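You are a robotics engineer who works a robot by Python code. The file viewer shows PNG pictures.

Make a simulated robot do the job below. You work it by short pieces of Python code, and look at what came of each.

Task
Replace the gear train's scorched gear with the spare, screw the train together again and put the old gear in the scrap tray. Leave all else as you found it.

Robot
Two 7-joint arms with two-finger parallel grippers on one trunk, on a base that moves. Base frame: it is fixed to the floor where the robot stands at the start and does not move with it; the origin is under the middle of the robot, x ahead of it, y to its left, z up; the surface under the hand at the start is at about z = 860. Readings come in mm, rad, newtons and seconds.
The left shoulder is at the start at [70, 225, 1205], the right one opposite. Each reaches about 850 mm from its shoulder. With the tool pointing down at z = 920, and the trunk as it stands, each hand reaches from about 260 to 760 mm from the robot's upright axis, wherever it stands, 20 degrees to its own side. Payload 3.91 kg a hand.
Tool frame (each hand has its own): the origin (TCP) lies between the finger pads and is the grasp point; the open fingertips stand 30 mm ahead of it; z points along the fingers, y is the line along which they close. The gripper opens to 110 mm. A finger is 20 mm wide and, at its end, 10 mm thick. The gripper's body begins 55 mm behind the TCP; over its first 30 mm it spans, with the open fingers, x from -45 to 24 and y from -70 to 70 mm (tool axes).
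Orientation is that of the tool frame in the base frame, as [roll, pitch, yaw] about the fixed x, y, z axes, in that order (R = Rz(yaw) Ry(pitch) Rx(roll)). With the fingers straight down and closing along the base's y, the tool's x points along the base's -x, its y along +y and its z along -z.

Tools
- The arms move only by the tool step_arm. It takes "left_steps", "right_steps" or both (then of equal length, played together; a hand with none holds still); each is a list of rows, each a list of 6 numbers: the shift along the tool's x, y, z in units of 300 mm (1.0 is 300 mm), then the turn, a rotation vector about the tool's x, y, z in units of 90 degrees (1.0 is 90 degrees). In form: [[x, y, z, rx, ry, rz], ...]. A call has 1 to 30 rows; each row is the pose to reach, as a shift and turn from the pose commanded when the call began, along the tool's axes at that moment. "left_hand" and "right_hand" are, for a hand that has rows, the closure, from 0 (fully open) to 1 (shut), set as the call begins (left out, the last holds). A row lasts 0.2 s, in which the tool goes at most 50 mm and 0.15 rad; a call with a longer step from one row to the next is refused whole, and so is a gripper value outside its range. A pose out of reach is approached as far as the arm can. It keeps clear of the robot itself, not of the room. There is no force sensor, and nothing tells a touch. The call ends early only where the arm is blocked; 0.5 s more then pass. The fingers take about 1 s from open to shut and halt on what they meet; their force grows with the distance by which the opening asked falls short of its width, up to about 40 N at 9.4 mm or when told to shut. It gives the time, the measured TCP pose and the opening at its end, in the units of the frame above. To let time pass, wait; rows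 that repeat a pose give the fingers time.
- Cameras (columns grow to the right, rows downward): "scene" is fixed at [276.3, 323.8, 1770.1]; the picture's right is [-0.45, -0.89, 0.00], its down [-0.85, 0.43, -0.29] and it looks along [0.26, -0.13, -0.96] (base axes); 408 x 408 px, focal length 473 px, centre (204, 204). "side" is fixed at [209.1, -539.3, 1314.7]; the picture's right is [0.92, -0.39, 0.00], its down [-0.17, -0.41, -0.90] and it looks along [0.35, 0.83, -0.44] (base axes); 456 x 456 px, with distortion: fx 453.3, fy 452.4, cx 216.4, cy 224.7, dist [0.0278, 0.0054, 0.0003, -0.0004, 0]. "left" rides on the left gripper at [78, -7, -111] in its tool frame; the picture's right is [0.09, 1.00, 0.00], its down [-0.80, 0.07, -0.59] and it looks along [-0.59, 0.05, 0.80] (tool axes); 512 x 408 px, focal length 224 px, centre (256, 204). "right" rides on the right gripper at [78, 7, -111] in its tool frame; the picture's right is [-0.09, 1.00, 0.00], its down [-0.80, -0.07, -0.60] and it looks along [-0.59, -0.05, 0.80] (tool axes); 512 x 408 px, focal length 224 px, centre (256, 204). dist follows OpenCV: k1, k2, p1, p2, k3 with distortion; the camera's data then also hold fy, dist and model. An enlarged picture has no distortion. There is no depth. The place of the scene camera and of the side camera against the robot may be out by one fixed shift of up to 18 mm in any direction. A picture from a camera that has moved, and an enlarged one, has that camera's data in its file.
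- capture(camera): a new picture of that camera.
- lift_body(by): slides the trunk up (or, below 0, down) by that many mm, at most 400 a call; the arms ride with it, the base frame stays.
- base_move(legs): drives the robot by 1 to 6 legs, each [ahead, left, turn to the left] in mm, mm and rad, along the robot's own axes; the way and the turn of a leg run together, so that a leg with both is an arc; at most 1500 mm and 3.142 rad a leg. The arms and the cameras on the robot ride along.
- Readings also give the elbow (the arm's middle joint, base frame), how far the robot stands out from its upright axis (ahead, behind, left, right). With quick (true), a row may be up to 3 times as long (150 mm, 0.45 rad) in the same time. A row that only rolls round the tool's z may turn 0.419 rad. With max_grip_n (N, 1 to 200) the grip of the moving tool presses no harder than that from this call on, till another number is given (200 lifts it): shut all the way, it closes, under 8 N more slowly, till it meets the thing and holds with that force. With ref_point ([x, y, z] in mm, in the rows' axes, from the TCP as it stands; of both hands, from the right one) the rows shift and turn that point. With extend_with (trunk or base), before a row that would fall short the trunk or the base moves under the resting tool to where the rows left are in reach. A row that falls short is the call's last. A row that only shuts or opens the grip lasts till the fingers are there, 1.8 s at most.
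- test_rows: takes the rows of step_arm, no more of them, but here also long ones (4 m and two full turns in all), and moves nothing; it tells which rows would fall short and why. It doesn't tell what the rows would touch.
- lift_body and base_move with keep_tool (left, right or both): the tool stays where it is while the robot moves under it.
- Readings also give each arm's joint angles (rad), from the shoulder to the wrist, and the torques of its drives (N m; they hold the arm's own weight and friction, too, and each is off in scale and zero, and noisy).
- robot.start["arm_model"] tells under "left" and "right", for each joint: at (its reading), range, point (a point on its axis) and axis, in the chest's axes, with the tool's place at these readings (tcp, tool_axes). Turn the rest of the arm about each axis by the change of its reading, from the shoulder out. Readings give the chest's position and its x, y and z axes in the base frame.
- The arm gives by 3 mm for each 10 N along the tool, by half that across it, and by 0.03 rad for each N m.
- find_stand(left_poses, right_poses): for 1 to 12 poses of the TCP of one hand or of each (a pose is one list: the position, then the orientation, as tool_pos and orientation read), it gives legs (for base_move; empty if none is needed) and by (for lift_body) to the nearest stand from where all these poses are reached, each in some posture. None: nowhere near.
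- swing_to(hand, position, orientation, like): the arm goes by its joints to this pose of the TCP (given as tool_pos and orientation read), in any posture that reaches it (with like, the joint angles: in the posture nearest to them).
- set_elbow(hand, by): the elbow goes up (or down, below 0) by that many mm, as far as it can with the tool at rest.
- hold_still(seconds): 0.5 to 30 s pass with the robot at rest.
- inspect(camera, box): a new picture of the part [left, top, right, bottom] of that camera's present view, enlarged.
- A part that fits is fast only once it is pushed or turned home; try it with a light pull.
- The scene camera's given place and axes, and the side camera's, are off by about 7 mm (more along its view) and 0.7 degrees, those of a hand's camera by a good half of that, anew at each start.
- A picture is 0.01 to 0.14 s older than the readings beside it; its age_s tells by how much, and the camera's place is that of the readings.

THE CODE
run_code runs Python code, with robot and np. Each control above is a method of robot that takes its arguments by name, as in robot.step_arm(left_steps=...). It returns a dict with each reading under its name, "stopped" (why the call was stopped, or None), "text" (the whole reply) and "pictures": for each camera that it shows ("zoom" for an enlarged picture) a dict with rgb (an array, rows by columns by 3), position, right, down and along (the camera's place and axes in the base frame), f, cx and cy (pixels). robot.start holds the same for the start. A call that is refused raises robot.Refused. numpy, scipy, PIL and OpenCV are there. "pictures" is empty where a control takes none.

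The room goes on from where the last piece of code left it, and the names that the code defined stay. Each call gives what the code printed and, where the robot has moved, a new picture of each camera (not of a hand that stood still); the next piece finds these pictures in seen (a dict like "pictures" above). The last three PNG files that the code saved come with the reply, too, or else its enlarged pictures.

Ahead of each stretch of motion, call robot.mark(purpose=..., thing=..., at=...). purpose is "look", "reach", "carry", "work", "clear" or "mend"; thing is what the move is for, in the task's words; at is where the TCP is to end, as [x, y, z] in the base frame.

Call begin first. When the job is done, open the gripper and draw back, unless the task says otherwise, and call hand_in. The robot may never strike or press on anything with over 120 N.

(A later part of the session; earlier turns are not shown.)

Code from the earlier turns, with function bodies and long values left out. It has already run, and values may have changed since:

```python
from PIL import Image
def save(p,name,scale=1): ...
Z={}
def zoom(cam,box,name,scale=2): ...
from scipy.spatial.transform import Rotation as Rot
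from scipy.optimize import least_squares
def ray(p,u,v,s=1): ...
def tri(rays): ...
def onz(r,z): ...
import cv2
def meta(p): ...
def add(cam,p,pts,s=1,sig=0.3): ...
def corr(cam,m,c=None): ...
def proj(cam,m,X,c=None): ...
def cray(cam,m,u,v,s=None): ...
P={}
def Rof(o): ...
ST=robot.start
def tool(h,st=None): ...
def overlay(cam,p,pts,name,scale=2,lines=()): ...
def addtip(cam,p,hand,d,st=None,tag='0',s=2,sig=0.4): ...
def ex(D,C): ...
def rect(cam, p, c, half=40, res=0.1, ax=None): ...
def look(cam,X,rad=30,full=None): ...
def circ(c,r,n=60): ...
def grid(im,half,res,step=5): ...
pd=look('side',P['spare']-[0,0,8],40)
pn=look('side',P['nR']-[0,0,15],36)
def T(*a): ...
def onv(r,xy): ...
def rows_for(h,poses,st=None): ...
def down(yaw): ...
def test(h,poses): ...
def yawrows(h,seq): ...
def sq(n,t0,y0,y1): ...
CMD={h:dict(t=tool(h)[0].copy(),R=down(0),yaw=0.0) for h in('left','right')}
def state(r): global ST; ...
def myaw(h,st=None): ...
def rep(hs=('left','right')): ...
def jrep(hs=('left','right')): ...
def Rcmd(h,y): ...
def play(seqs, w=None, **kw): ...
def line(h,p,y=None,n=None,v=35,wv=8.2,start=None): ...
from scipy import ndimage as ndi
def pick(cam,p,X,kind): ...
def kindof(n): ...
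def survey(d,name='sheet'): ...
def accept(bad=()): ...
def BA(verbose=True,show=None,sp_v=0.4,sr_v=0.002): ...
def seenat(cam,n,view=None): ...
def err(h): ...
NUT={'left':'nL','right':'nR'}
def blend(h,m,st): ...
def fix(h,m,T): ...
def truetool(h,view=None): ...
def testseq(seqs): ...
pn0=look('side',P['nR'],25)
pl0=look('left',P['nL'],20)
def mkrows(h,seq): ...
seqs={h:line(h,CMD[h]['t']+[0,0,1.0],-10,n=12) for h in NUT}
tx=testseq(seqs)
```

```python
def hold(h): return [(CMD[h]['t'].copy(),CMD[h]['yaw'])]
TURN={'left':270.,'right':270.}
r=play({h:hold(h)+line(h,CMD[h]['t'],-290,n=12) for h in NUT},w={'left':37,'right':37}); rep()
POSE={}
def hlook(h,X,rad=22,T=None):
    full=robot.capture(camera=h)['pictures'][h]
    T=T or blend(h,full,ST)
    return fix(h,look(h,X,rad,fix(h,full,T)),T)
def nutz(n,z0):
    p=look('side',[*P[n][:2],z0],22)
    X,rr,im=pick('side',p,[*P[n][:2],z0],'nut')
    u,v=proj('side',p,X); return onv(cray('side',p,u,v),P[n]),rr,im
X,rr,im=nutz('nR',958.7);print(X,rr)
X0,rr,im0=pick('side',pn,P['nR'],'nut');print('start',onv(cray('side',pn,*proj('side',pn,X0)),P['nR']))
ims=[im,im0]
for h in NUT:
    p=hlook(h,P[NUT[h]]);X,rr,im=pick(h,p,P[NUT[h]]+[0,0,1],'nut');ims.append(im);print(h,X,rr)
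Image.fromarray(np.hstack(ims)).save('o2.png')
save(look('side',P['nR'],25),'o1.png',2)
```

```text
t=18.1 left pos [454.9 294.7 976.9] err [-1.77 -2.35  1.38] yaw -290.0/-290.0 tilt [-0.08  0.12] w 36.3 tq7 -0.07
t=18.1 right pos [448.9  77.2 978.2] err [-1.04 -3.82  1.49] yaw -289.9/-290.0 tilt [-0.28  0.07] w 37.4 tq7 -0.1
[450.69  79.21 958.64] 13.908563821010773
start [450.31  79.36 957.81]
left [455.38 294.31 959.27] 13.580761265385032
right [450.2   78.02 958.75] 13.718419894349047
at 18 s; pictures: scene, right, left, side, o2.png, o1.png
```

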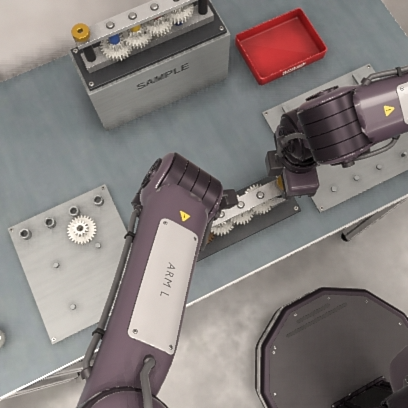

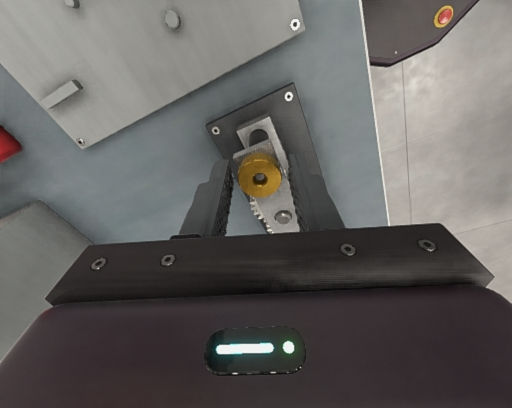

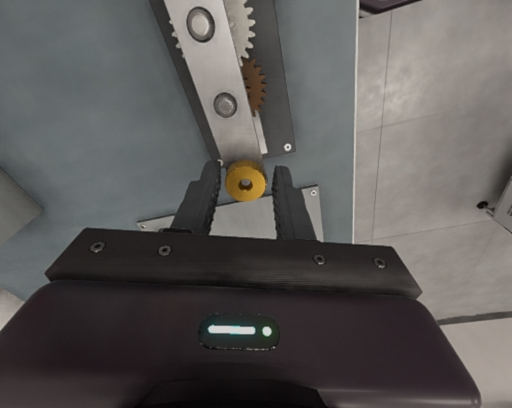

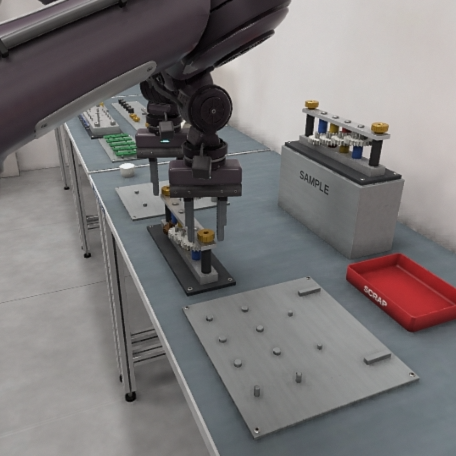

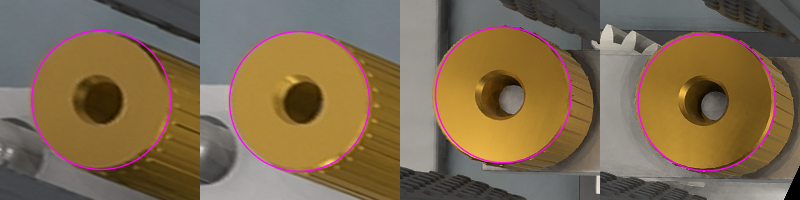

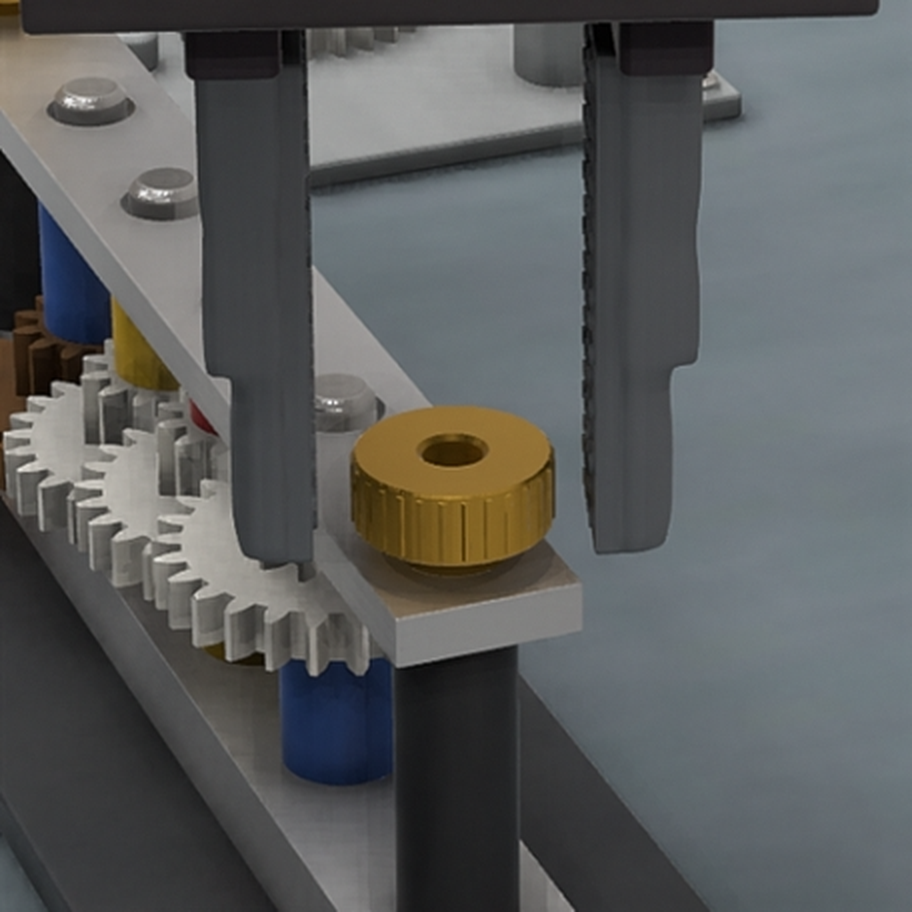

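```python
SCREWS=['Tnl','Tnr','Tfl','Tfr','Rnl','Rfl','Rnr','Rfr','Lnr','Lfr','Lnl','Lfl']
def hidden(h,T,X,w):
    # is X hidden by the own gripper?
    t,R=T;o=R.T@(corr(h,fix(h,{},T))[0]-t);x=R.T@(np.asarray(X)-t)
    s=o+(x-o)*np.linspace(0,1,300)[:,None]
    body=(s[:,2]<-52)&(s[:,2]>-90)&(s[:,0]<27)&(np.abs(s[:,1])<72)
    fin=(s[:,2]>-55)&(s[:,2]<33)&(np.abs(s[:,0])<13)&(np.abs(s[:,1])>w/2-3)&(np.abs(s[:,1])<w/2+18)
    return (body|fin).any()
def locate(h,extra=(),verbose=True,sheet=None):
    full=robot.capture(camera=h)['pictures'][h];T=blend(h,full,ST);ff=fix(h,full,T);obs=[];tiles=[]
    for n in list(SCREWS)+list(extra):
        o,Rc=corr(h,ff);q=(P[n]-o)@Rc
        if q[2]<30 or np.linalg.norm(q)>420: continue
        uv=proj(h,ff,P[n])
        if not(10<uv[0]<502 and 10<uv[1]<260) or hidden(h,T,P[n],ST[h+'_grip_width']): continue
        k=kindof(n);p=fix(h,look(h,P[n],11,ff),T);X,rr,im=pick(h,p,P[n],k)
        if k=='screw':
            c=(100+(P[n]-X)[[1,0]]/0.09).astype(int)
            if not(35<c[0]<165 and 35<c[1]<165): continue
            g=im.mean(2);an=np.linspace(0,6.28,24);ringv=np.percentile(g[(c[1]+29*np.sin(an)).astype(int),(c[0]+29*np.cos(an)).astype(int)],15)
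            if g[c[1]-6:c[1]+6,c[0]-6:c[0]+6].mean()>0.62*ringv: continue
        obs.append((n,meta(p),proj(h,p,X)));tiles.append(im)
    def TT(x): return T[0]+x[:3],Rot.from_rotvec(x[3:]).as_matrix()@T[1]
    def res(x):
        Tx=TT(x)
        return np.concatenate([(proj(h,fix(h,m,Tx),P[n])-uv)/m['f']*223.8/(0.2 if n in SCREWS else 0.4) for n,m,uv in obs]+[x[:3]/0.6,x[3:]/0.0012])
    s=least_squares(res,np.zeros(6),loss='soft_l1',f_scale=2,x_scale=[1,1,1,.002,.002,.002])
    Tx=TT(s.x);POSE[h]=Tx
    if verbose: print('  loc',h,[n for n,_,_ in obs],'true',Tx[0],'-cmd',Tx[0]-CMD[h]['t'],'-read',Tx[0]-tool(h)[0],'maxres %.1f'%(np.abs(res(s.x)[:-6]).max() if obs else 0))
    if sheet and tiles: Image.fromarray(np.hstack(tiles)).save(sheet+'.png')
    return Tx
def nutstate(h,z0):
    T=locate(h);n=NUT[h];c=np.array([*P[n][:2],z0]);p=hlook(h,c,22,T);X,rr,im=pick(h,p,c,'nut')
    Xv=onv(cray(h,p,*proj(h,p,X)),P[n]);print('  nut',h,Xv,'r %.2f'%rr,'expected z %.2f'%(P[n][2]+TURN[h]/360*1.25),'turned',TURN[h]);return Xv,im
BASE={'left':CMD['left']['t']+[-0.2,-0.2,0],'right':CMD['right']['t']+[0.6,0.8,-0.3]}
Y0,Y1=-290,-5
def zoff(h): return np.array([0,0,(TURN[h]-270)/360*1.25])
def stroke(hs,pull=2.5):
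    seqs={}
    for h in hs:
        a=BASE[h]+zoff(h);TURN[h]+=Y1-Y0;b=BASE[h]+zoff(h)+[0,0,pull]
        seqs[h]=hold(h)+line(h,b,Y1,n=12)
    play(seqs,w={h:0 for h in hs});rep(hs)
    ims=[nutstate(h,P[NUT[h]][2]+TURN[h]/360*1.25)[1] for h in hs];Image.fromarray(np.hstack(ims)).save('o1.png')
def rewind(hs):
    play({h:hold(h)+line(h,BASE[h]+zoff(h),Y0,n=12) for h in hs},w={h:37 for h in hs});rep(hs)
stroke(NUT)
```

```text
t=21.8 left pos [454.3 295.2 978.2] err [-2.17 -1.65 -0.81] yaw -4.8/-5.0 tilt [ 0.03 -0.  ] w 25.7 tq7 -0.03
t=21.8 right pos [450.   78.2 979. ] err [-0.54 -3.62 -0.9 ] yaw -5.1/-5.0 tilt [ 0.08 -0.12] w 25.6 tq7 -0.1
  loc left ['Tnl', 'Lnr'] true [454.3  295.28 978.74] -cmd [-2.16 -1.57 -0.27] -read [0.   0.08 0.54] maxres 0.8
  nut left [454.3  295.27 960.05] r 13.76 expected z 960.20 turned 555.0
  loc right ['Tnr', 'Rnl'] true [449.88  79.01 978.92] -cmd [-0.66 -2.82 -0.99] -read [-0.12  0.81 -0.08] maxres 0.3
  nut right [450.51  78.99 959.05] r 13.35 expected z 959.68 turned 555.0
at 22 s; pictures: scene, right, left, side, o1.png
```

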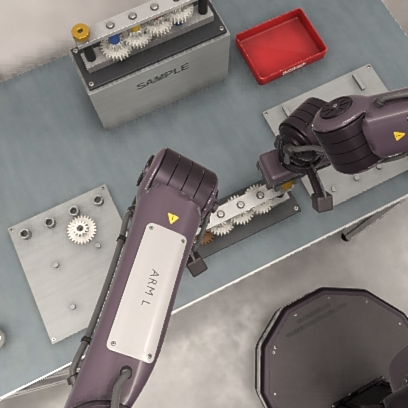

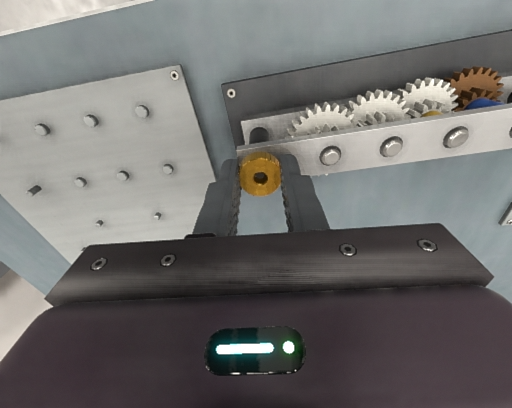

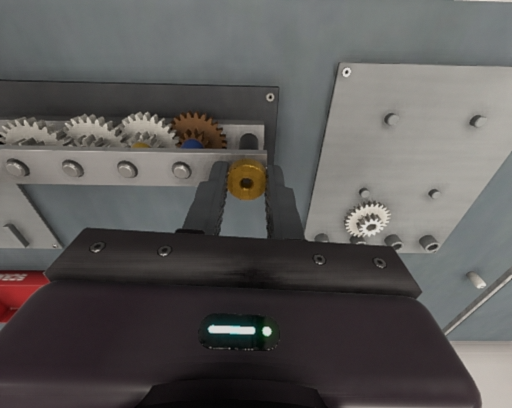

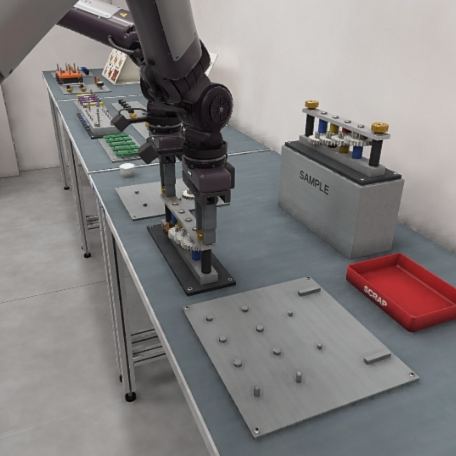

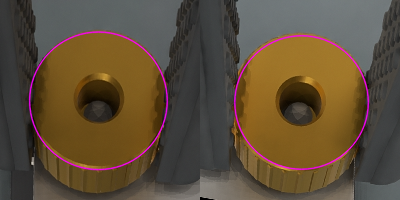

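```python
def stroke(hs,pull=2.5):
    seqs={}
    for h in hs:
        TURN[h]+=Y1-Y0;b=BASE[h]+zoff(h)+[0,0,pull]
        seqs[h]=hold(h)+line(h,b,Y1,n=12)
    play(seqs,w={h:0 for h in hs});rep(hs)
    out={};ims=[]
    for h in hs:
        e=P[NUT[h]][2]+TURN[h]/360*1.25;X,im=nutstate(h,e+.5);ims.append(im);out[h]=X[2]-e
    Image.fromarray(np.hstack(ims)).save('o1.png');return out
for k in range(2):
    rewind(NUT);o=stroke(NUT);print(o)
    if max(o.values())>1.0 or ST['stopped']: break
```

```text
t=25.3 left pos [452.7 294.2 977.7] err [-3.77 -2.65  1.19] yaw -290.1/-290.0 tilt [-0.18  0.16] w 37.0 tq7 -0.11
t=25.3 right pos [450.8  78.2 977.8] err [ 0.26 -3.62  0.4 ] yaw -290.2/-290.0 tilt [-0.11  0.2 ] w 36.9 tq7 -0.1
t=28.9 left pos [454.3 295.2 978.5] err [-2.17 -1.65 -1.5 ] yaw -4.9/-5.0 tilt [-0.1  -0.11] w 25.8 tq7 -0.08
t=28.9 right pos [450.6  79.  979. ] err [ 0.06 -2.82 -1.89] yaw -5.0/-5.0 tilt [-0.02  0.17] w 25.8 tq7 -0.1
  loc left ['Tnl', 'Lnr'] true [454.05 295.55 979.07] -cmd [-2.41 -1.3  -0.93] -read [-0.25  0.35  0.57] maxres 1.3
  nut left [454.3  295.18 961.49] r 13.31 expected z 961.19 turned 840.0
  loc right ['Tnr', 'Rnl'] true [449.75  79.16 978.51] -cmd [-0.79 -2.66 -2.38] -read [-0.85  0.16 -0.49] maxres 0.3
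  nut right [450.54  79.19 959.42] r 13.51 expected z 960.67 turned 840.0
{'left': np.float64(0.30201524112385414), 'right': np.float64(-1.24350871390061)}
t=32.5 left pos [454.3 295.1 978.6] err [-2.17 -1.75  1.1 ] yaw -290.1/-290.0 tilt [-0.1   0.07] w 36.8 tq7 -0.12
t=32.5 right pos [450.6  77.4 979.3] err [ 0.06 -4.42  0.91] yaw -290.0/-290.0 tilt [-0.18  0.16] w 36.8 tq7 -0.11
t=36.0 left pos [454.4 294.3 980.7] err [-2.07 -2.55 -0.29] yaw -4.6/-5.0 tilt [-0.16 -0.16] w 25.8 tq7 -0.1
t=36.0 right pos [450.9  78.6 981.5] err [ 0.36 -3.22 -0.38] yaw -4.8/-5.0 tilt [-0.08  0.18] w 25.8 tq7 -0.11
  loc left ['Tnl', 'Lnr'] true [454.71 295.33 980.59] -cmd [-1.76 -1.52 -0.4 ] -read [ 0.31  1.03 -0.11] maxres 0.8
  nut left [454.27 294.85 962.65] r 13.47 expected z 962.18 turned 1125.0
  loc right ['Tnr', 'Rnl'] true [450.28  79.2  980.8 ] -cmd [-0.26 -2.62 -1.09] -read [-0.62  0.6  -0.7 ] maxres 0.6
  nut right [450.55  79.24 960.23] r 13.66 expected z 961.66 turned 1125.0
{'left': np.float64(0.47167754278768825), 'right': np.float64(-1.4228291592530695)}
at 36 s; pictures: scene, side, o1.png
```

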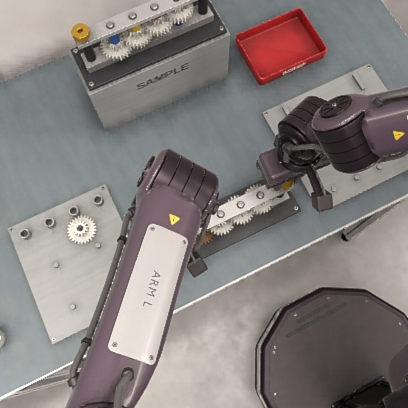

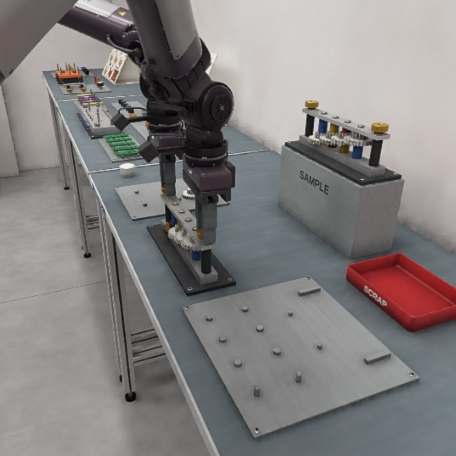

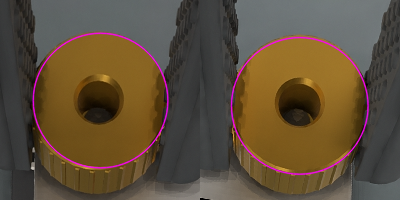

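```python
from scipy.optimize import minimize
def fitcirc(cam,p,X,radii,half=20,search=3,mask=None,res=None,cap=60):
    res=res or half/150;im=rect(cam,p,X,half,res);g=cv2.GaussianBlur(im.astype(np.float32),(0,0),1.3)
    gx=cv2.Sobel(g,cv2.CV_32F,1,0);gy=cv2.Sobel(g,cv2.CV_32F,0,1)
    an=np.linspace(0,2*np.pi,72,endpoint=False)
    if mask is not None: an=an[mask(an)]
    ca,sa=np.cos(an),np.sin(an)
    def score(q,dr=0):
        tot=0
        for r in radii:
            co=[(q[1]+(r+dr)*sa+half)/res-.5,(q[0]+(r+dr)*ca+half)/res-.5];s=0
            for ch in range(3): s=s+(ndi.map_coordinates(gx[...,ch],co,order=1)*ca+ndi.map_coordinates(gy[...,ch],co,order=1)*sa)**2
            tot+=np.mean(np.minimum(np.sqrt(s),cap)**.7)
        return tot
    b=max((score((x,y)),x,y) for x in np.arange(-search,search+.01,.25) for y in np.arange(-search,search+.01,.25))
    q=minimize(lambda q:-score(q[:2],q[2]),[b[1],b[2],0],method='Nelder-Mead',options=dict(xatol=.01,fatol=1e-3,initial_simplex=np.array([b[1],b[2],0])+np.vstack([np.zeros(3),.15*np.eye(3)]))).x
    im=im.copy()
    for r in radii:
        for a in np.linspace(0,2*np.pi,24,endpoint=False): cv2.circle(im,(int((q[0]+half+(r+q[2])*np.cos(a))/res),int((q[1]+half+(r+q[2])*np.sin(a))/res)),1,(255,0,255),-1)
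    return np.asarray(X)+[-q[1],-q[0],0],q[2],im
def nutstate(h,z0):
    T=locate(h,verbose=False);n=NUT[h];c=np.array([*P[n][:2],z0]);p=hlook(h,c,22,T);X,dr,im=fitcirc(h,p,c,[5.1],half=16)
    Xv=onv(cray(h,p,*proj(h,p,X)),P[n]);print('  nut',h,Xv,'dr %.2f'%dr,'expected z %.2f'%(P[n][2]+TURN[h]/360*1.25),'turned',TURN[h],'tcp',T[0],'true-cmd',T[0]-CMD[h]['t']);return Xv,im
Image.fromarray(np.hstack([nutstate(h,962)[1] for h in NUT])).save('o1.png')
p=look('side',P['nR'],25)
overlay('side',p,[],'o2',2,[circ(P['nR']+[0,0,3.9],13.8),circ(P['nR']+[0,0,3.9-10.5],14.3)]);
```

```text
nut left [454.29 295.11 962.76] dr 0.01 expected z 962.18 turned 1125.0 tcp [454.71 295.33 980.59] true-cmd [-1.76 -1.52 -0.4 ]
  nut right [450.53  79.15 961.25] dr -0.11 expected z 961.66 turned 1125.0 tcp [450.28  79.2  980.8 ] true-cmd [-0.26 -2.62 -1.09]
at 36 s; pictures: o1.png, o2.png
```

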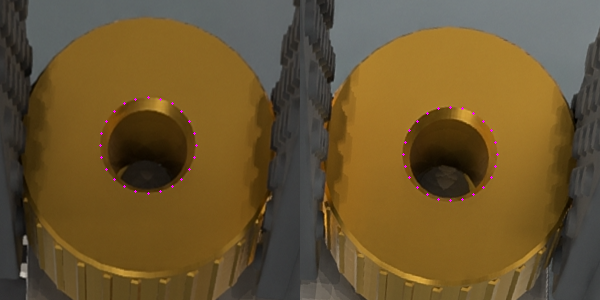

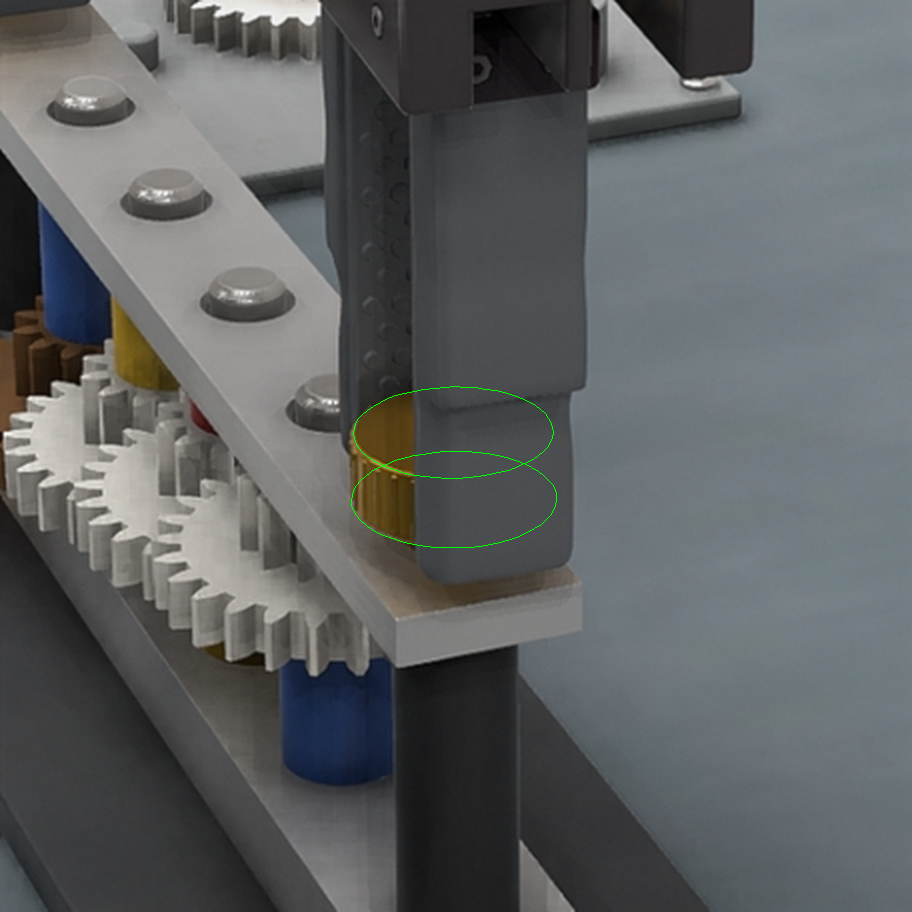

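```python
OFF0={'left':0.4,'right':-0.4}
for k in range(2):
    rewind(NUT);o=stroke(NUT,pull=3);print(o)
    if max(o[h]-OFF0[h] for h in o)>1.0 or ST['stopped']: break
```

```text
t=39.5 left pos [453.1 293.9 980.1] err [-3.37 -2.95  1.61] yaw -290.1/-290.0 tilt [-0.    0.16] w 36.9 tq7 -0.11
t=39.5 right pos [451.2  78.1 979.3] err [ 0.66 -3.72 -0.08] yaw -290.3/-290.0 tilt [-0.09  0.25] w 37.0 tq7 -0.09
t=42.9 left pos [454.1 294.5 981.5] err [-2.37 -2.35 -0.98] yaw -4.8/-5.0 tilt [ 0.09 -0.06] w 26.0 tq7 0.0
t=42.9 right pos [451.6  78.2 979.5] err [ 1.06 -3.62 -3.87] yaw -5.0/-5.0 tilt [-0.19  0.19] w 26.0 tq7 -0.12
  nut left [454.28 295.   963.38] dr -0.02 expected z 963.17 turned 1410.0 tcp [454.62 295.19 981.28] true-cmd [-1.84 -1.66 -1.19]
  nut right [450.53  79.17 961.83] dr -0.10 expected z 962.65 turned 1410.0 tcp [450.78  79.11 979.7 ] true-cmd [ 0.24 -2.71 -3.67]
{'left': np.float64(0.21655289091654595), 'right': np.float64(-0.8184012385125925)}
t=47.4 left pos [455.3 296.5 979.8] err [-1.17 -0.35  0.32] yaw -289.8/-290.0 tilt [-0.11  0.2 ] w 37.1 tq7 0.01
t=47.4 right pos [449.9  79.4 982.2] err [-0.64 -2.42  1.83] yaw -289.9/-290.0 tilt [-0.11  0.2 ] w 37.2 tq7 -0.1
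t=51.1 left pos [455.8 295.3 985.5] err [-0.67 -1.55  2.03] yaw -5.0/-5.0 tilt [-0.02  0.17] w 26.4 tq7 0.0
t=51.1 right pos [449.9  77.9 986.2] err [-0.64 -3.92  1.84] yaw -4.5/-5.0 tilt [-0.15  0.01] w 26.3 tq7 -0.02
  nut left [454.31 295.38 967.18] dr 0.06 expected z 964.15 turned 1695.0 tcp [454.19 295.58 984.81] true-cmd [-2.28 -1.27  1.34]
  nut right [450.64  79.86 965.92] dr 0.01 expected z 963.64 turned 1695.0 tcp [449.96  79.86 985.68] true-cmd [-0.58 -1.96  1.32]
{'left': np.float64(3.0216616586681084), 'right': np.float64(2.284034691871966)}
at 51 s; pictures: scene, right, left, side, o1.png
```

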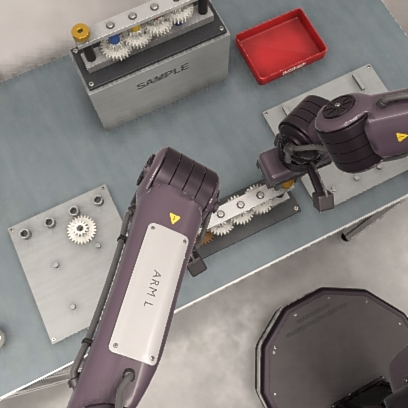

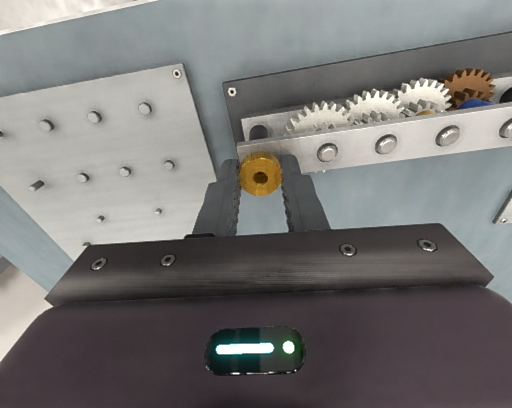

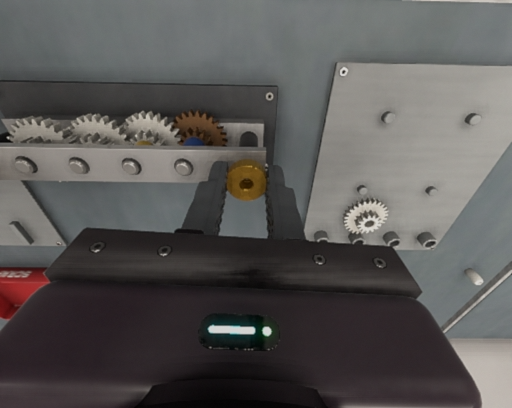

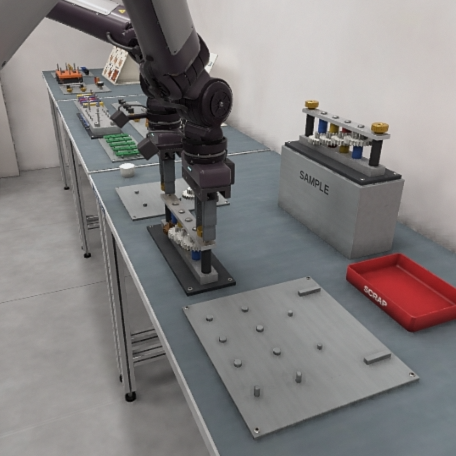

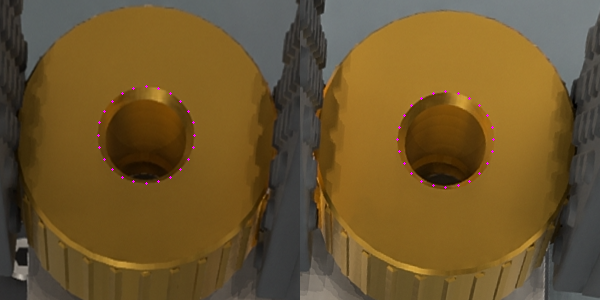

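```python
g0=fix('right',Z['g'],truetool('right',0));h0=fix('left',Z['h'],truetool('left',0))
print('R plate nl',T(('right',g0,(910,29),2),('side',Z['f'],(25,336),2)))
print('R plate nr',T(('right',g0,(33,115),2),('side',Z['f'],(290,808),2)))
print('L plate fr',T(('left',h0,(168,739),2),('side',pd,(896,598),2)))
c=T(('right',g0,(33,115),2),('side',Z['f'],(290,808),2))[0]
p=look('side',c,20);overlay('side',p,[[*c[:2],865],[*c[:2],860]],'o1')
c2=T(('left',h0,(168,739),2),('side',pd,(896,598),2))[0]
print('L plate bottom',onv(cray('side',pd,896,620,2),c2))
PARK={'nL':np.array([478,400,865.]),'nR':np.array([510,-15,865.])}
INH={'nL':17.6+16,'nR':19.5+16}
def carry(h,goal,y=None,up=20,zc=None,above=14,v=32):
    # up, across on a rounded path, and down to `above` over the goal
    a=CMD[h]['t'];y0=CMD[h]['yaw'];y=y0 if y is None else y;goal=np.asarray(goal,float)
    zc=zc if zc is not None else max(a[2]+up,goal[2]+above)
    b=goal+[0,0,above]
    p1=np.array([*a[:2],zc]);p2=np.array([*b[:2],zc]);D=np.linalg.norm(p2-p1)
    # straight rise to zc, then a shallow arch, then straight down
    s=np.linspace(0,1,60)[:,None];k=min(22,D*0.3)
    c1=p1+[0,0,k];c2=p2+[0,0,k]
    arch=(1-s)**3*p1+3*s*(1-s)**2*c1+3*s*s*(1-s)*c2+s**3*p2
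    pts=np.vstack([a,arch,b]);L=np.r_[0,np.cumsum(np.linalg.norm(np.diff(pts,axis=0),axis=1))]
    La,Lb=L[1],L[-2]
    # speed: slower on the straight ends
    tt=np.r_[0,np.cumsum(np.diff(L)/np.r_[v*0.62,np.full(59,min(v,(Lb-La)/(abs(y-y0)/8.0+1e-6))),v])]
    n=int(np.ceil(tt[-1]));out=[]
    for f in np.arange(1,n+1)/n:
        l=np.interp(f*tt[-1],tt,L)
        out.append((np.array([np.interp(l,L,pts[:,i]) for i in range(3)]),y0+(y-y0)*np.clip((l-La)/(Lb-La+1e-9),0,1)))
    return out
OFF={'left':np.array([-2.3,-1.7,1.2]),'right':np.array([-0.2,-2.2,0.9])}
seqs={h:carry(h,PARK[NUT[h]]+[0,0,INH[NUT[h]]]-OFF[h],y={'left':-20,'right':-20}[h],up=18,above=8) for h in NUT}
print([len(s) for s in seqs.values()],testseq(seqs));print(np.array([[*p,y] for p,y in seqs['left']]))
```

```text
R plate nl (array([385.32,  22.94, 863.44]), array([0.08, 0.08]))
R plate nr (array([ 380.76, -235.56,  864.18]), array([0.14, 0.14]))
L plate fr (array([630.31, 369.57, 865.17]), array([0.5, 0.5]))
L plate bottom [630.07 369.68 859.9 ]
[8, 8] every row is in reach
[[ 456.51  297.03 1002.93   -5.19]
 [ 462.31  322.56 1015.89   -9.03]
 [ 469.05  352.21 1017.94  -12.88]
 [ 475.76  381.74 1014.74  -16.73]
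 [ 480.3   401.7   996.93  -20.  ]
 [ 480.3   401.7   966.42  -20.  ]
 [ 480.3   401.7   935.91  -20.  ]
 [ 480.3   401.7   905.4   -20.  ]]
at 51 s; pictures: scene, side, o1.png
```

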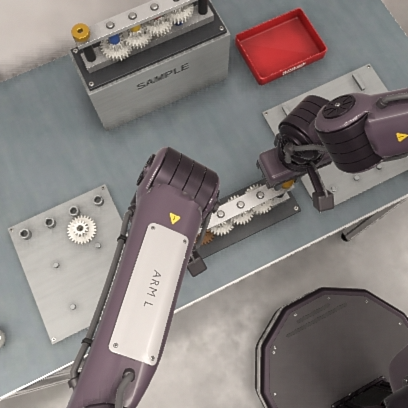

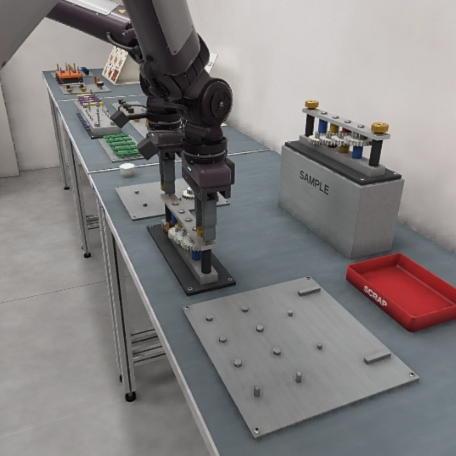

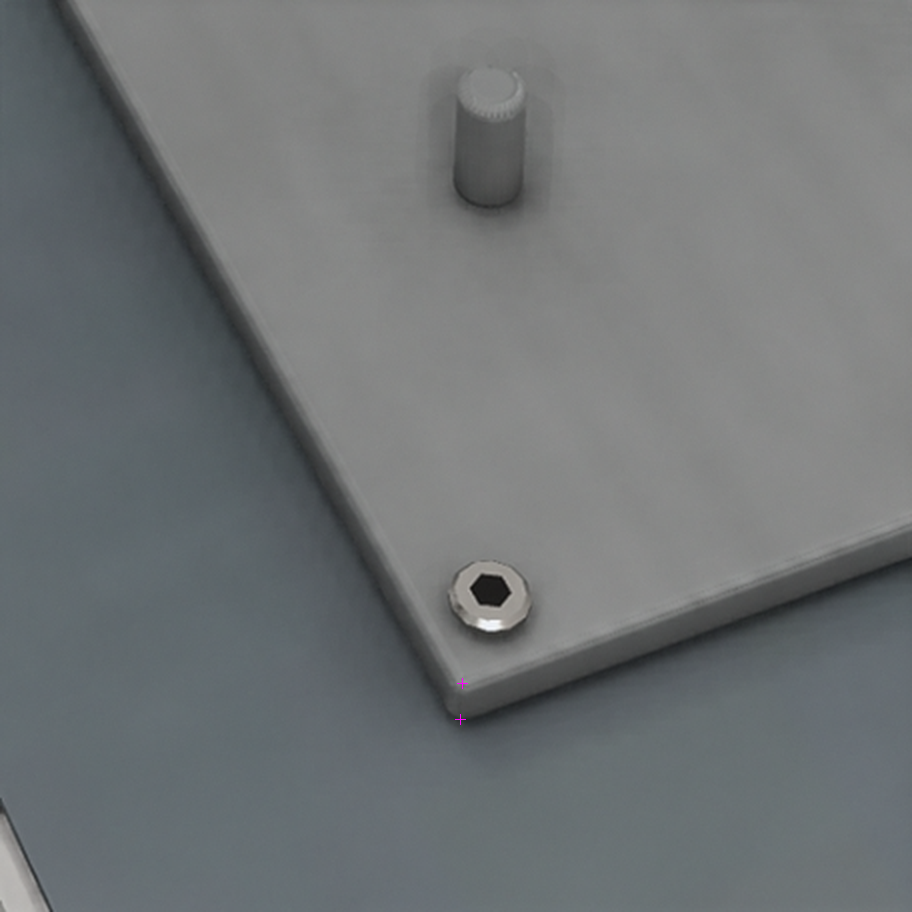

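```python
robot.mark(purpose='carry',thing='the two thumb nuts (to the parking plates)',at=[478,400,899])
for h in NUT: seqs[h]=[(CMD[h]['t']+[0,0,8],CMD[h]['yaw'])]+seqs[h][:-1]+[(seqs[h][-1][0]+[0,0,10],-20),(seqs[h][-1][0]+[0,0,1],-20)]
play(seqs);rep()
for h in NUT: locate(h)
save(look('side',POSE['right'][0]-[0,0,28],25),'o1.png',2)
save(look('side',POSE['left'][0]-[0,0,28],25),'o2.png',2)
save(look('side',P['nR'],25),'o3.png',2)
```

```text
t=53.5 left pos [477.9 399.1 909.2] err [-2.4 -2.6  2.8] yaw -20.1/-20.0 tilt [0.01 0.12] w 26.4 tq7 -0.05
t=53.5 right pos [508.2 -16.1 910.2] err [-2.  -3.3  1.6] yaw -20.1/-20.0 tilt [-0.05 -0.04] w 26.3 tq7 -0.04
  loc left ['Tnl', 'Tfl', 'Lnr'] true [477.82 398.67 908.61] -cmd [-2.48 -3.03  2.21] -read [-0.08 -0.43 -0.59] maxres 0.6
  loc right ['Tfr'] true [507.53 -15.16 910.14] -cmd [-2.67 -2.36  1.54] -read [-0.67  0.94 -0.06] maxres 0.1
at 54 s; pictures: scene, right, left, side, o1.png, o2.png, o3.png
```

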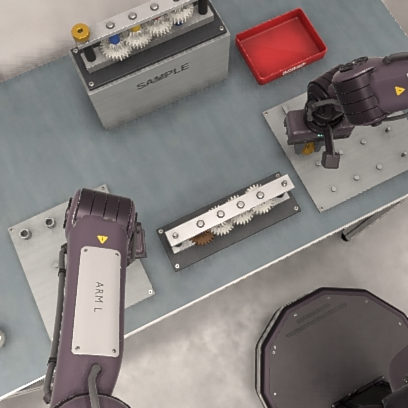

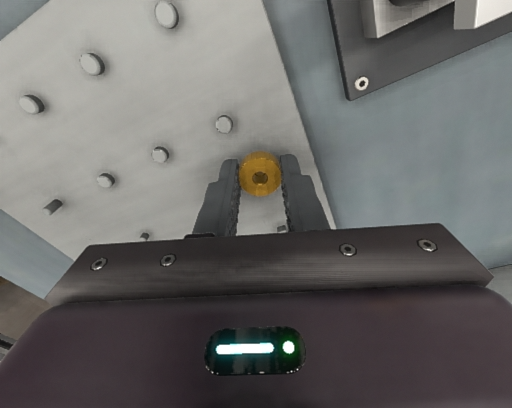

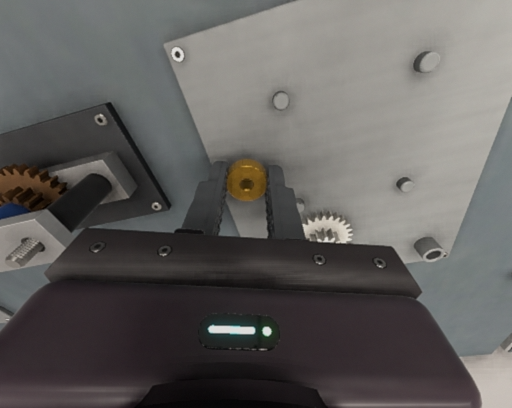

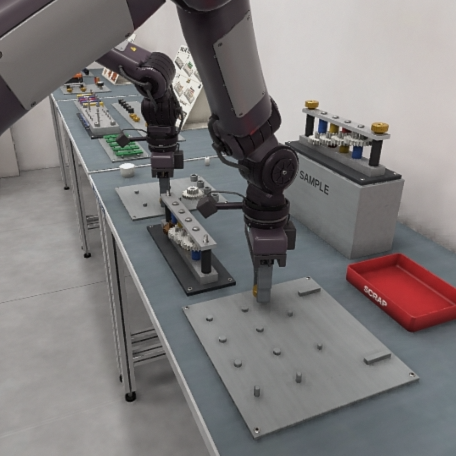

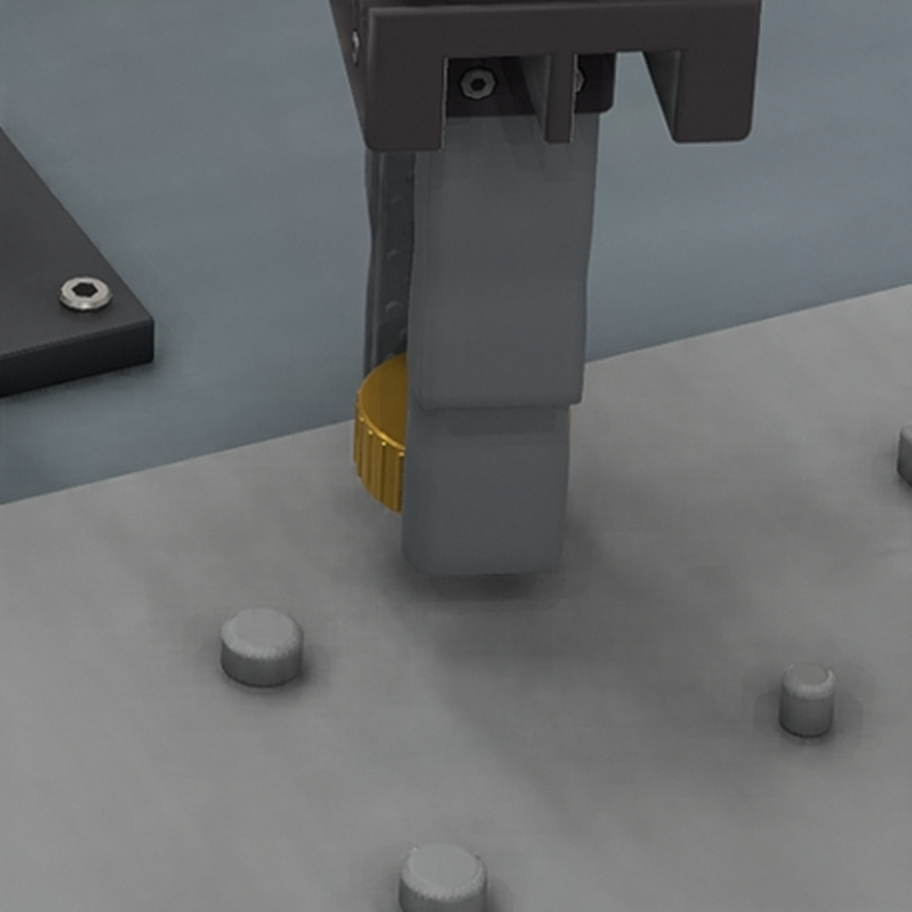

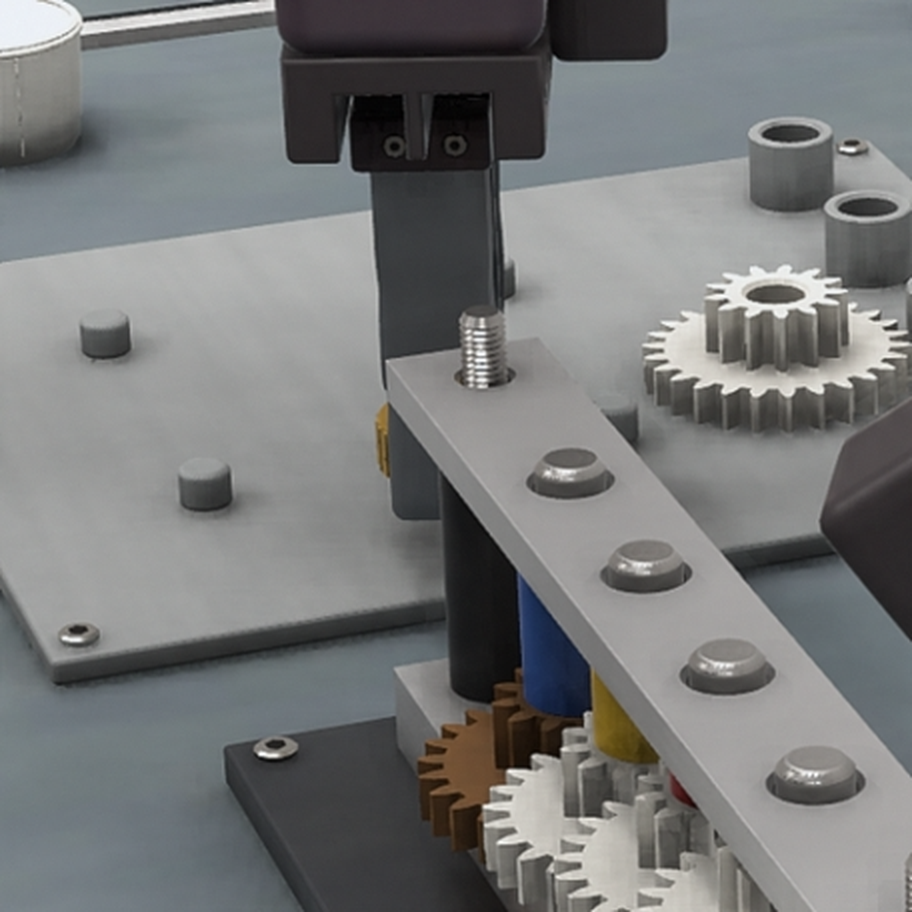

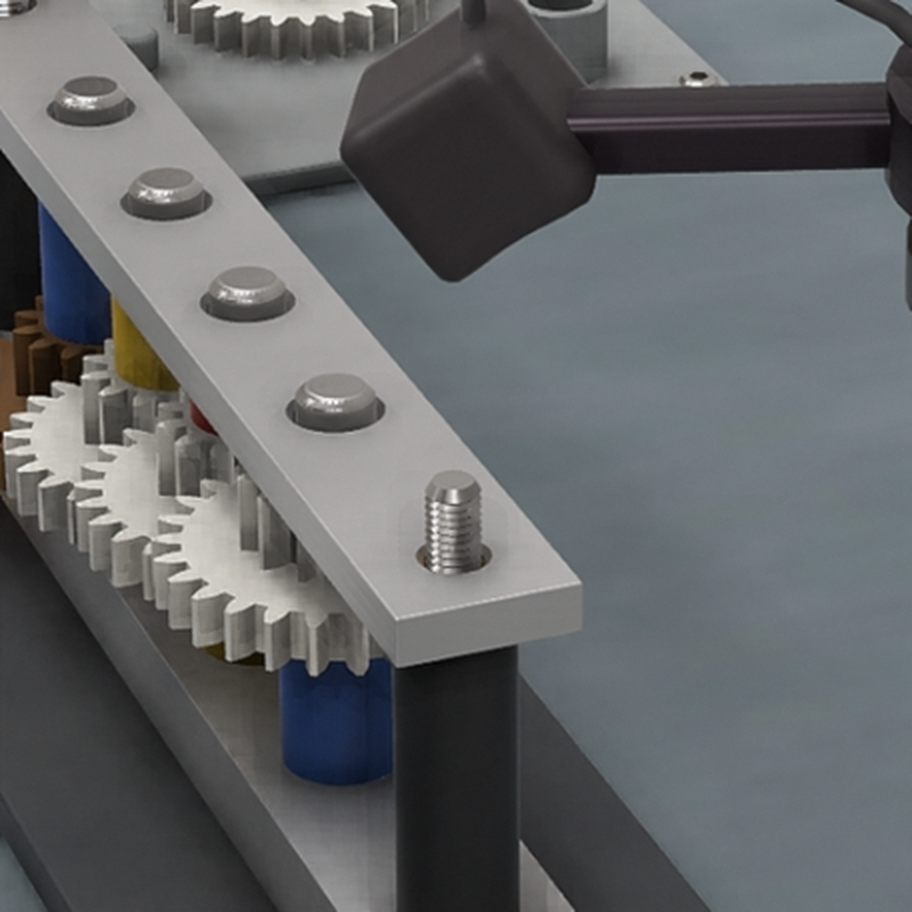

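```python
for h in NUT:
    dz=865+INH[NUT[h]]-0.4-POSE[h][0][2]
    seqs[h]=[(CMD[h]['t']+[0,0,dz*.7],-20),(CMD[h]['t']+[0,0,dz],-20)]
play(seqs);rep()
GR={}
for h in NUT:
    T_=locate(h);GR[NUT[h]]=dict(cmd=CMD[h]['t'].copy(),true=T_[0].copy(),yaw=CMD[h]['yaw'])
robot.mark(purpose='clear',thing='the two thumb nuts',at=[478,400,1000])
play({h:hold(h) for h in NUT},w={'left':44,'right':44});rep()
ims=[]
for h in NUT:
    T_=locate(h);c=np.array([*T_[0][:2],881.]);p=hlook(h,c,22,T_);X,dr,im=fitcirc(h,p,c,[5.1],half=16);ims.append(im);print(h,X,dr);PARK[NUT[h]]=X
Image.fromarray(np.hstack(ims)).save('o1.png')
a=carry('left',np.array([452.4,187,964.5])-OFF['left'],y=-91,zc=1000,above=28)
b=carry('right',[440,-190,1030],y=-20,zc=960,above=0)
print(len(a),len(b));n=max(len(a),len(b))
print(testseq({'left':a+[a[-1]]*(n-len(a)),'right':b+[b[-1]]*(n-len(b))}))
print(np.array([[*p,y] for p,y in a]));print(np.array([[*p,y] for p,y in b]))
```

```text
t=54.4 left pos [477.9 398.5 899.2] err [-2.4  -3.2   3.21] yaw -20.1/-20.0 tilt [0.05 0.04] w 26.4 tq7 -0.04
t=54.4 right pos [508.9 -15.7 901.8] err [-1.3  -2.9   3.24] yaw -20.1/-20.0 tilt [-0.05 -0.04] w 26.3 tq7 -0.06
  loc left ['Tnl', 'Tfl', 'Lnr'] true [476.95 398.93 898.8 ] -cmd [-3.35 -2.77  2.81] -read [-0.95  0.43 -0.4 ] maxres 0.6
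  loc right ['Tfr'] true [508.62 -14.73 901.34] -cmd [-1.58 -1.93  2.78] -read [-0.28  0.97 -0.46] maxres 0.2
t=55.1 left pos [476.4 398.8 897.6] err [-3.9  -2.9   1.61] yaw -20.1/-20.0 tilt [0.01 0.12] w 44.8 tq7 -0.05
t=55.1 right pos [508.1 -16.  900.9] err [-2.1  -3.2   2.34] yaw -20.0/-20.0 tilt [-0.34  0.  ] w 44.6 tq7 -0.07
  loc left ['Tnl', 'Tfl', 'Lnr'] true [476.91 399.67 897.27] -cmd [-3.39 -2.03  1.28] -read [ 0.51  0.87 -0.33] maxres 0.6
left [477.18 398.64 881.  ] -0.07422052658648262
  loc right ['Tfr'] true [508.15 -14.38 900.99] -cmd [-2.05 -1.58  2.42] -read [0.05 1.62 0.09] maxres 0.1
right [508.57 -14.39 881.  ] -0.008166040236757172
15 12
right hand would fall short: row 10, 11, 12, 13, 14, 15 (row 10: joint 3, 7 at its end (1 is at the shoulder); short by 11.0 mm and 0.0 rad; the last pose is in reach with the trunk moved by -100.0 mm; with extend_with the robot looks for a place from which the rows are in reach)
[[ 480.3   401.7   915.02  -20.  ]
 [ 480.3   401.7   934.05  -20.  ]
 [ 480.3   401.7   953.09  -20.  ]
 [ 480.3   401.7   972.12  -20.  ]
 [ 480.3   401.7   991.15  -20.  ]
 [ 479.14  392.05 1007.38  -24.11]
 [ 476.34  368.75 1012.32  -31.78]
 [ 473.49  345.02 1014.78  -39.45]
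 [ 470.63  321.21 1016.05  -47.13]
 [ 467.76  297.36 1016.5   -54.8 ]
 [ 464.89  273.52 1016.19  -62.48]
 [ 462.03  249.69 1015.08  -70.15]
 [ 459.18  225.95 1012.89  -77.83]
 [ 456.36  202.49 1008.64  -85.5 ]
 [ 454.7   188.7   991.3   -91.  ]]
[[ 510.2   -12.8   917.57  -20.  ]
 [ 510.2   -12.8   936.59  -20.  ]
 [ 510.2   -12.8   955.6   -20.  ]
 [ 502.92  -31.19  970.54  -20.  ]
 [ 491.73  -59.41  974.73  -20.  ]
 [ 480.46  -87.88  976.32  -20.  ]
 [ 469.16 -116.38  976.29  -20.  ]
 [ 457.89 -144.84  974.59  -20.  ]
 [ 446.72 -173.04  970.2   -20.  ]
 [ 440.   -190.    968.67  -20.  ]
 [ 440.   -190.    999.34  -20.  ]
 [ 440.   -190.   1030.    -20.  ]]
at 55 s; pictures: scene, right, left, side, o1.png
```

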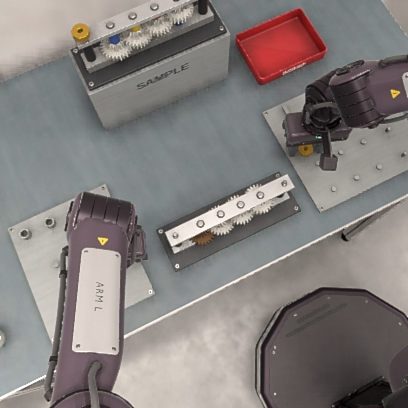

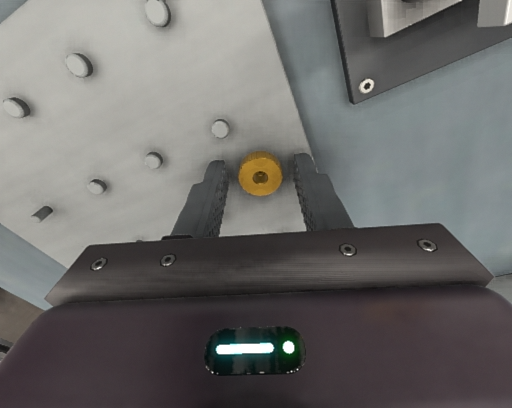

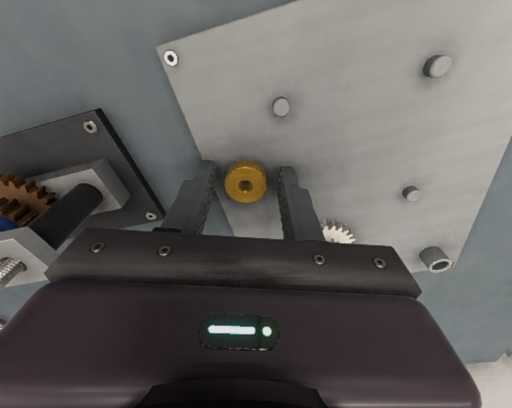

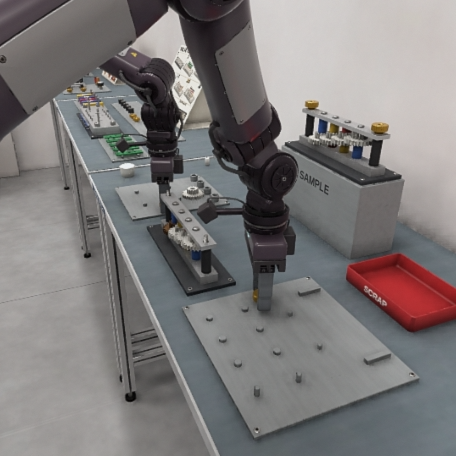

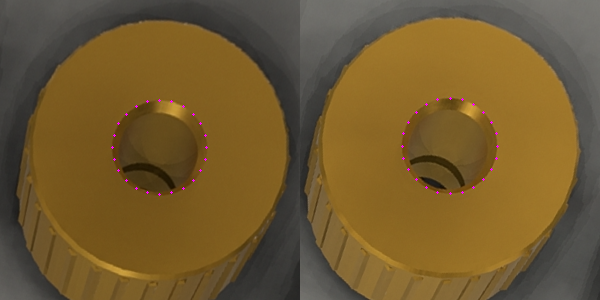

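```python
b=carry('right',[520,-120,965],y=-25,zc=945,above=0)[:-1]+[(np.array([520,-120,965.]),-25)]
b=[(CMD['right']['t']+[0,0,20],-20)]+line('right',[520,-120,975],-25,n=6,start=(CMD['right']['t']+[0,0,36],-20));b.insert(1,(CMD['right']['t']+[0,0,36],-20))
a=[a[0],a[2],a[4]]+a[5:]
a=[(CMD['left']['t']+[0,0,22],-20),(CMD['left']['t']+[0,0,57],-20),(CMD['left']['t']+[0,-1,92],-20)]+a[3:]
tx=testseq({'left':a,'right':b+[b[-1]]*(len(a)-len(b))});print(tx)
if tx.startswith('every'):
    robot.mark(purpose='reach',thing="the gear train's bridge",at=[452,187,965])
    play({'left':a,'right':b});rep();jrep()
    survey({'left':['Tnl','Tfl','Tnr','Tfr','s1','s2','s3','s4'],'right':['Rnl','Tnr','Tfr','p11','p12','p21','p22','p13','p23']})
```

```text
every row is in reach
t=58.2 left pos [450.8 186.9 992.5] err [-3.9 -1.8  1.2] yaw -91.0/-91.0 tilt [0.12 0.09] w 44.8 tq7 -0.02
t=58.2 right pos [ 520.3 -123.8  975.1] err [ 0.3 -3.8  0.1] yaw -25.1/-25.0 tilt [-0.13 -0.07] w 44.6 tq7 -0.02
left q [-0.86  2.49  0.85  1.98 -1.13  0.41  1.2 ] elbow [265.0, 394.7, 1357.4] chest [6.1, 0.6, 1206.0]
right q [ 2.32  0.2  -2.56  1.7  -0.69  0.62 -2.86] elbow [298.4, -277.0, 1394.7] chest [6.1, 0.6, 1206.0]
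at 58 s; pictures: scene, right, left, side, sheet.png
```

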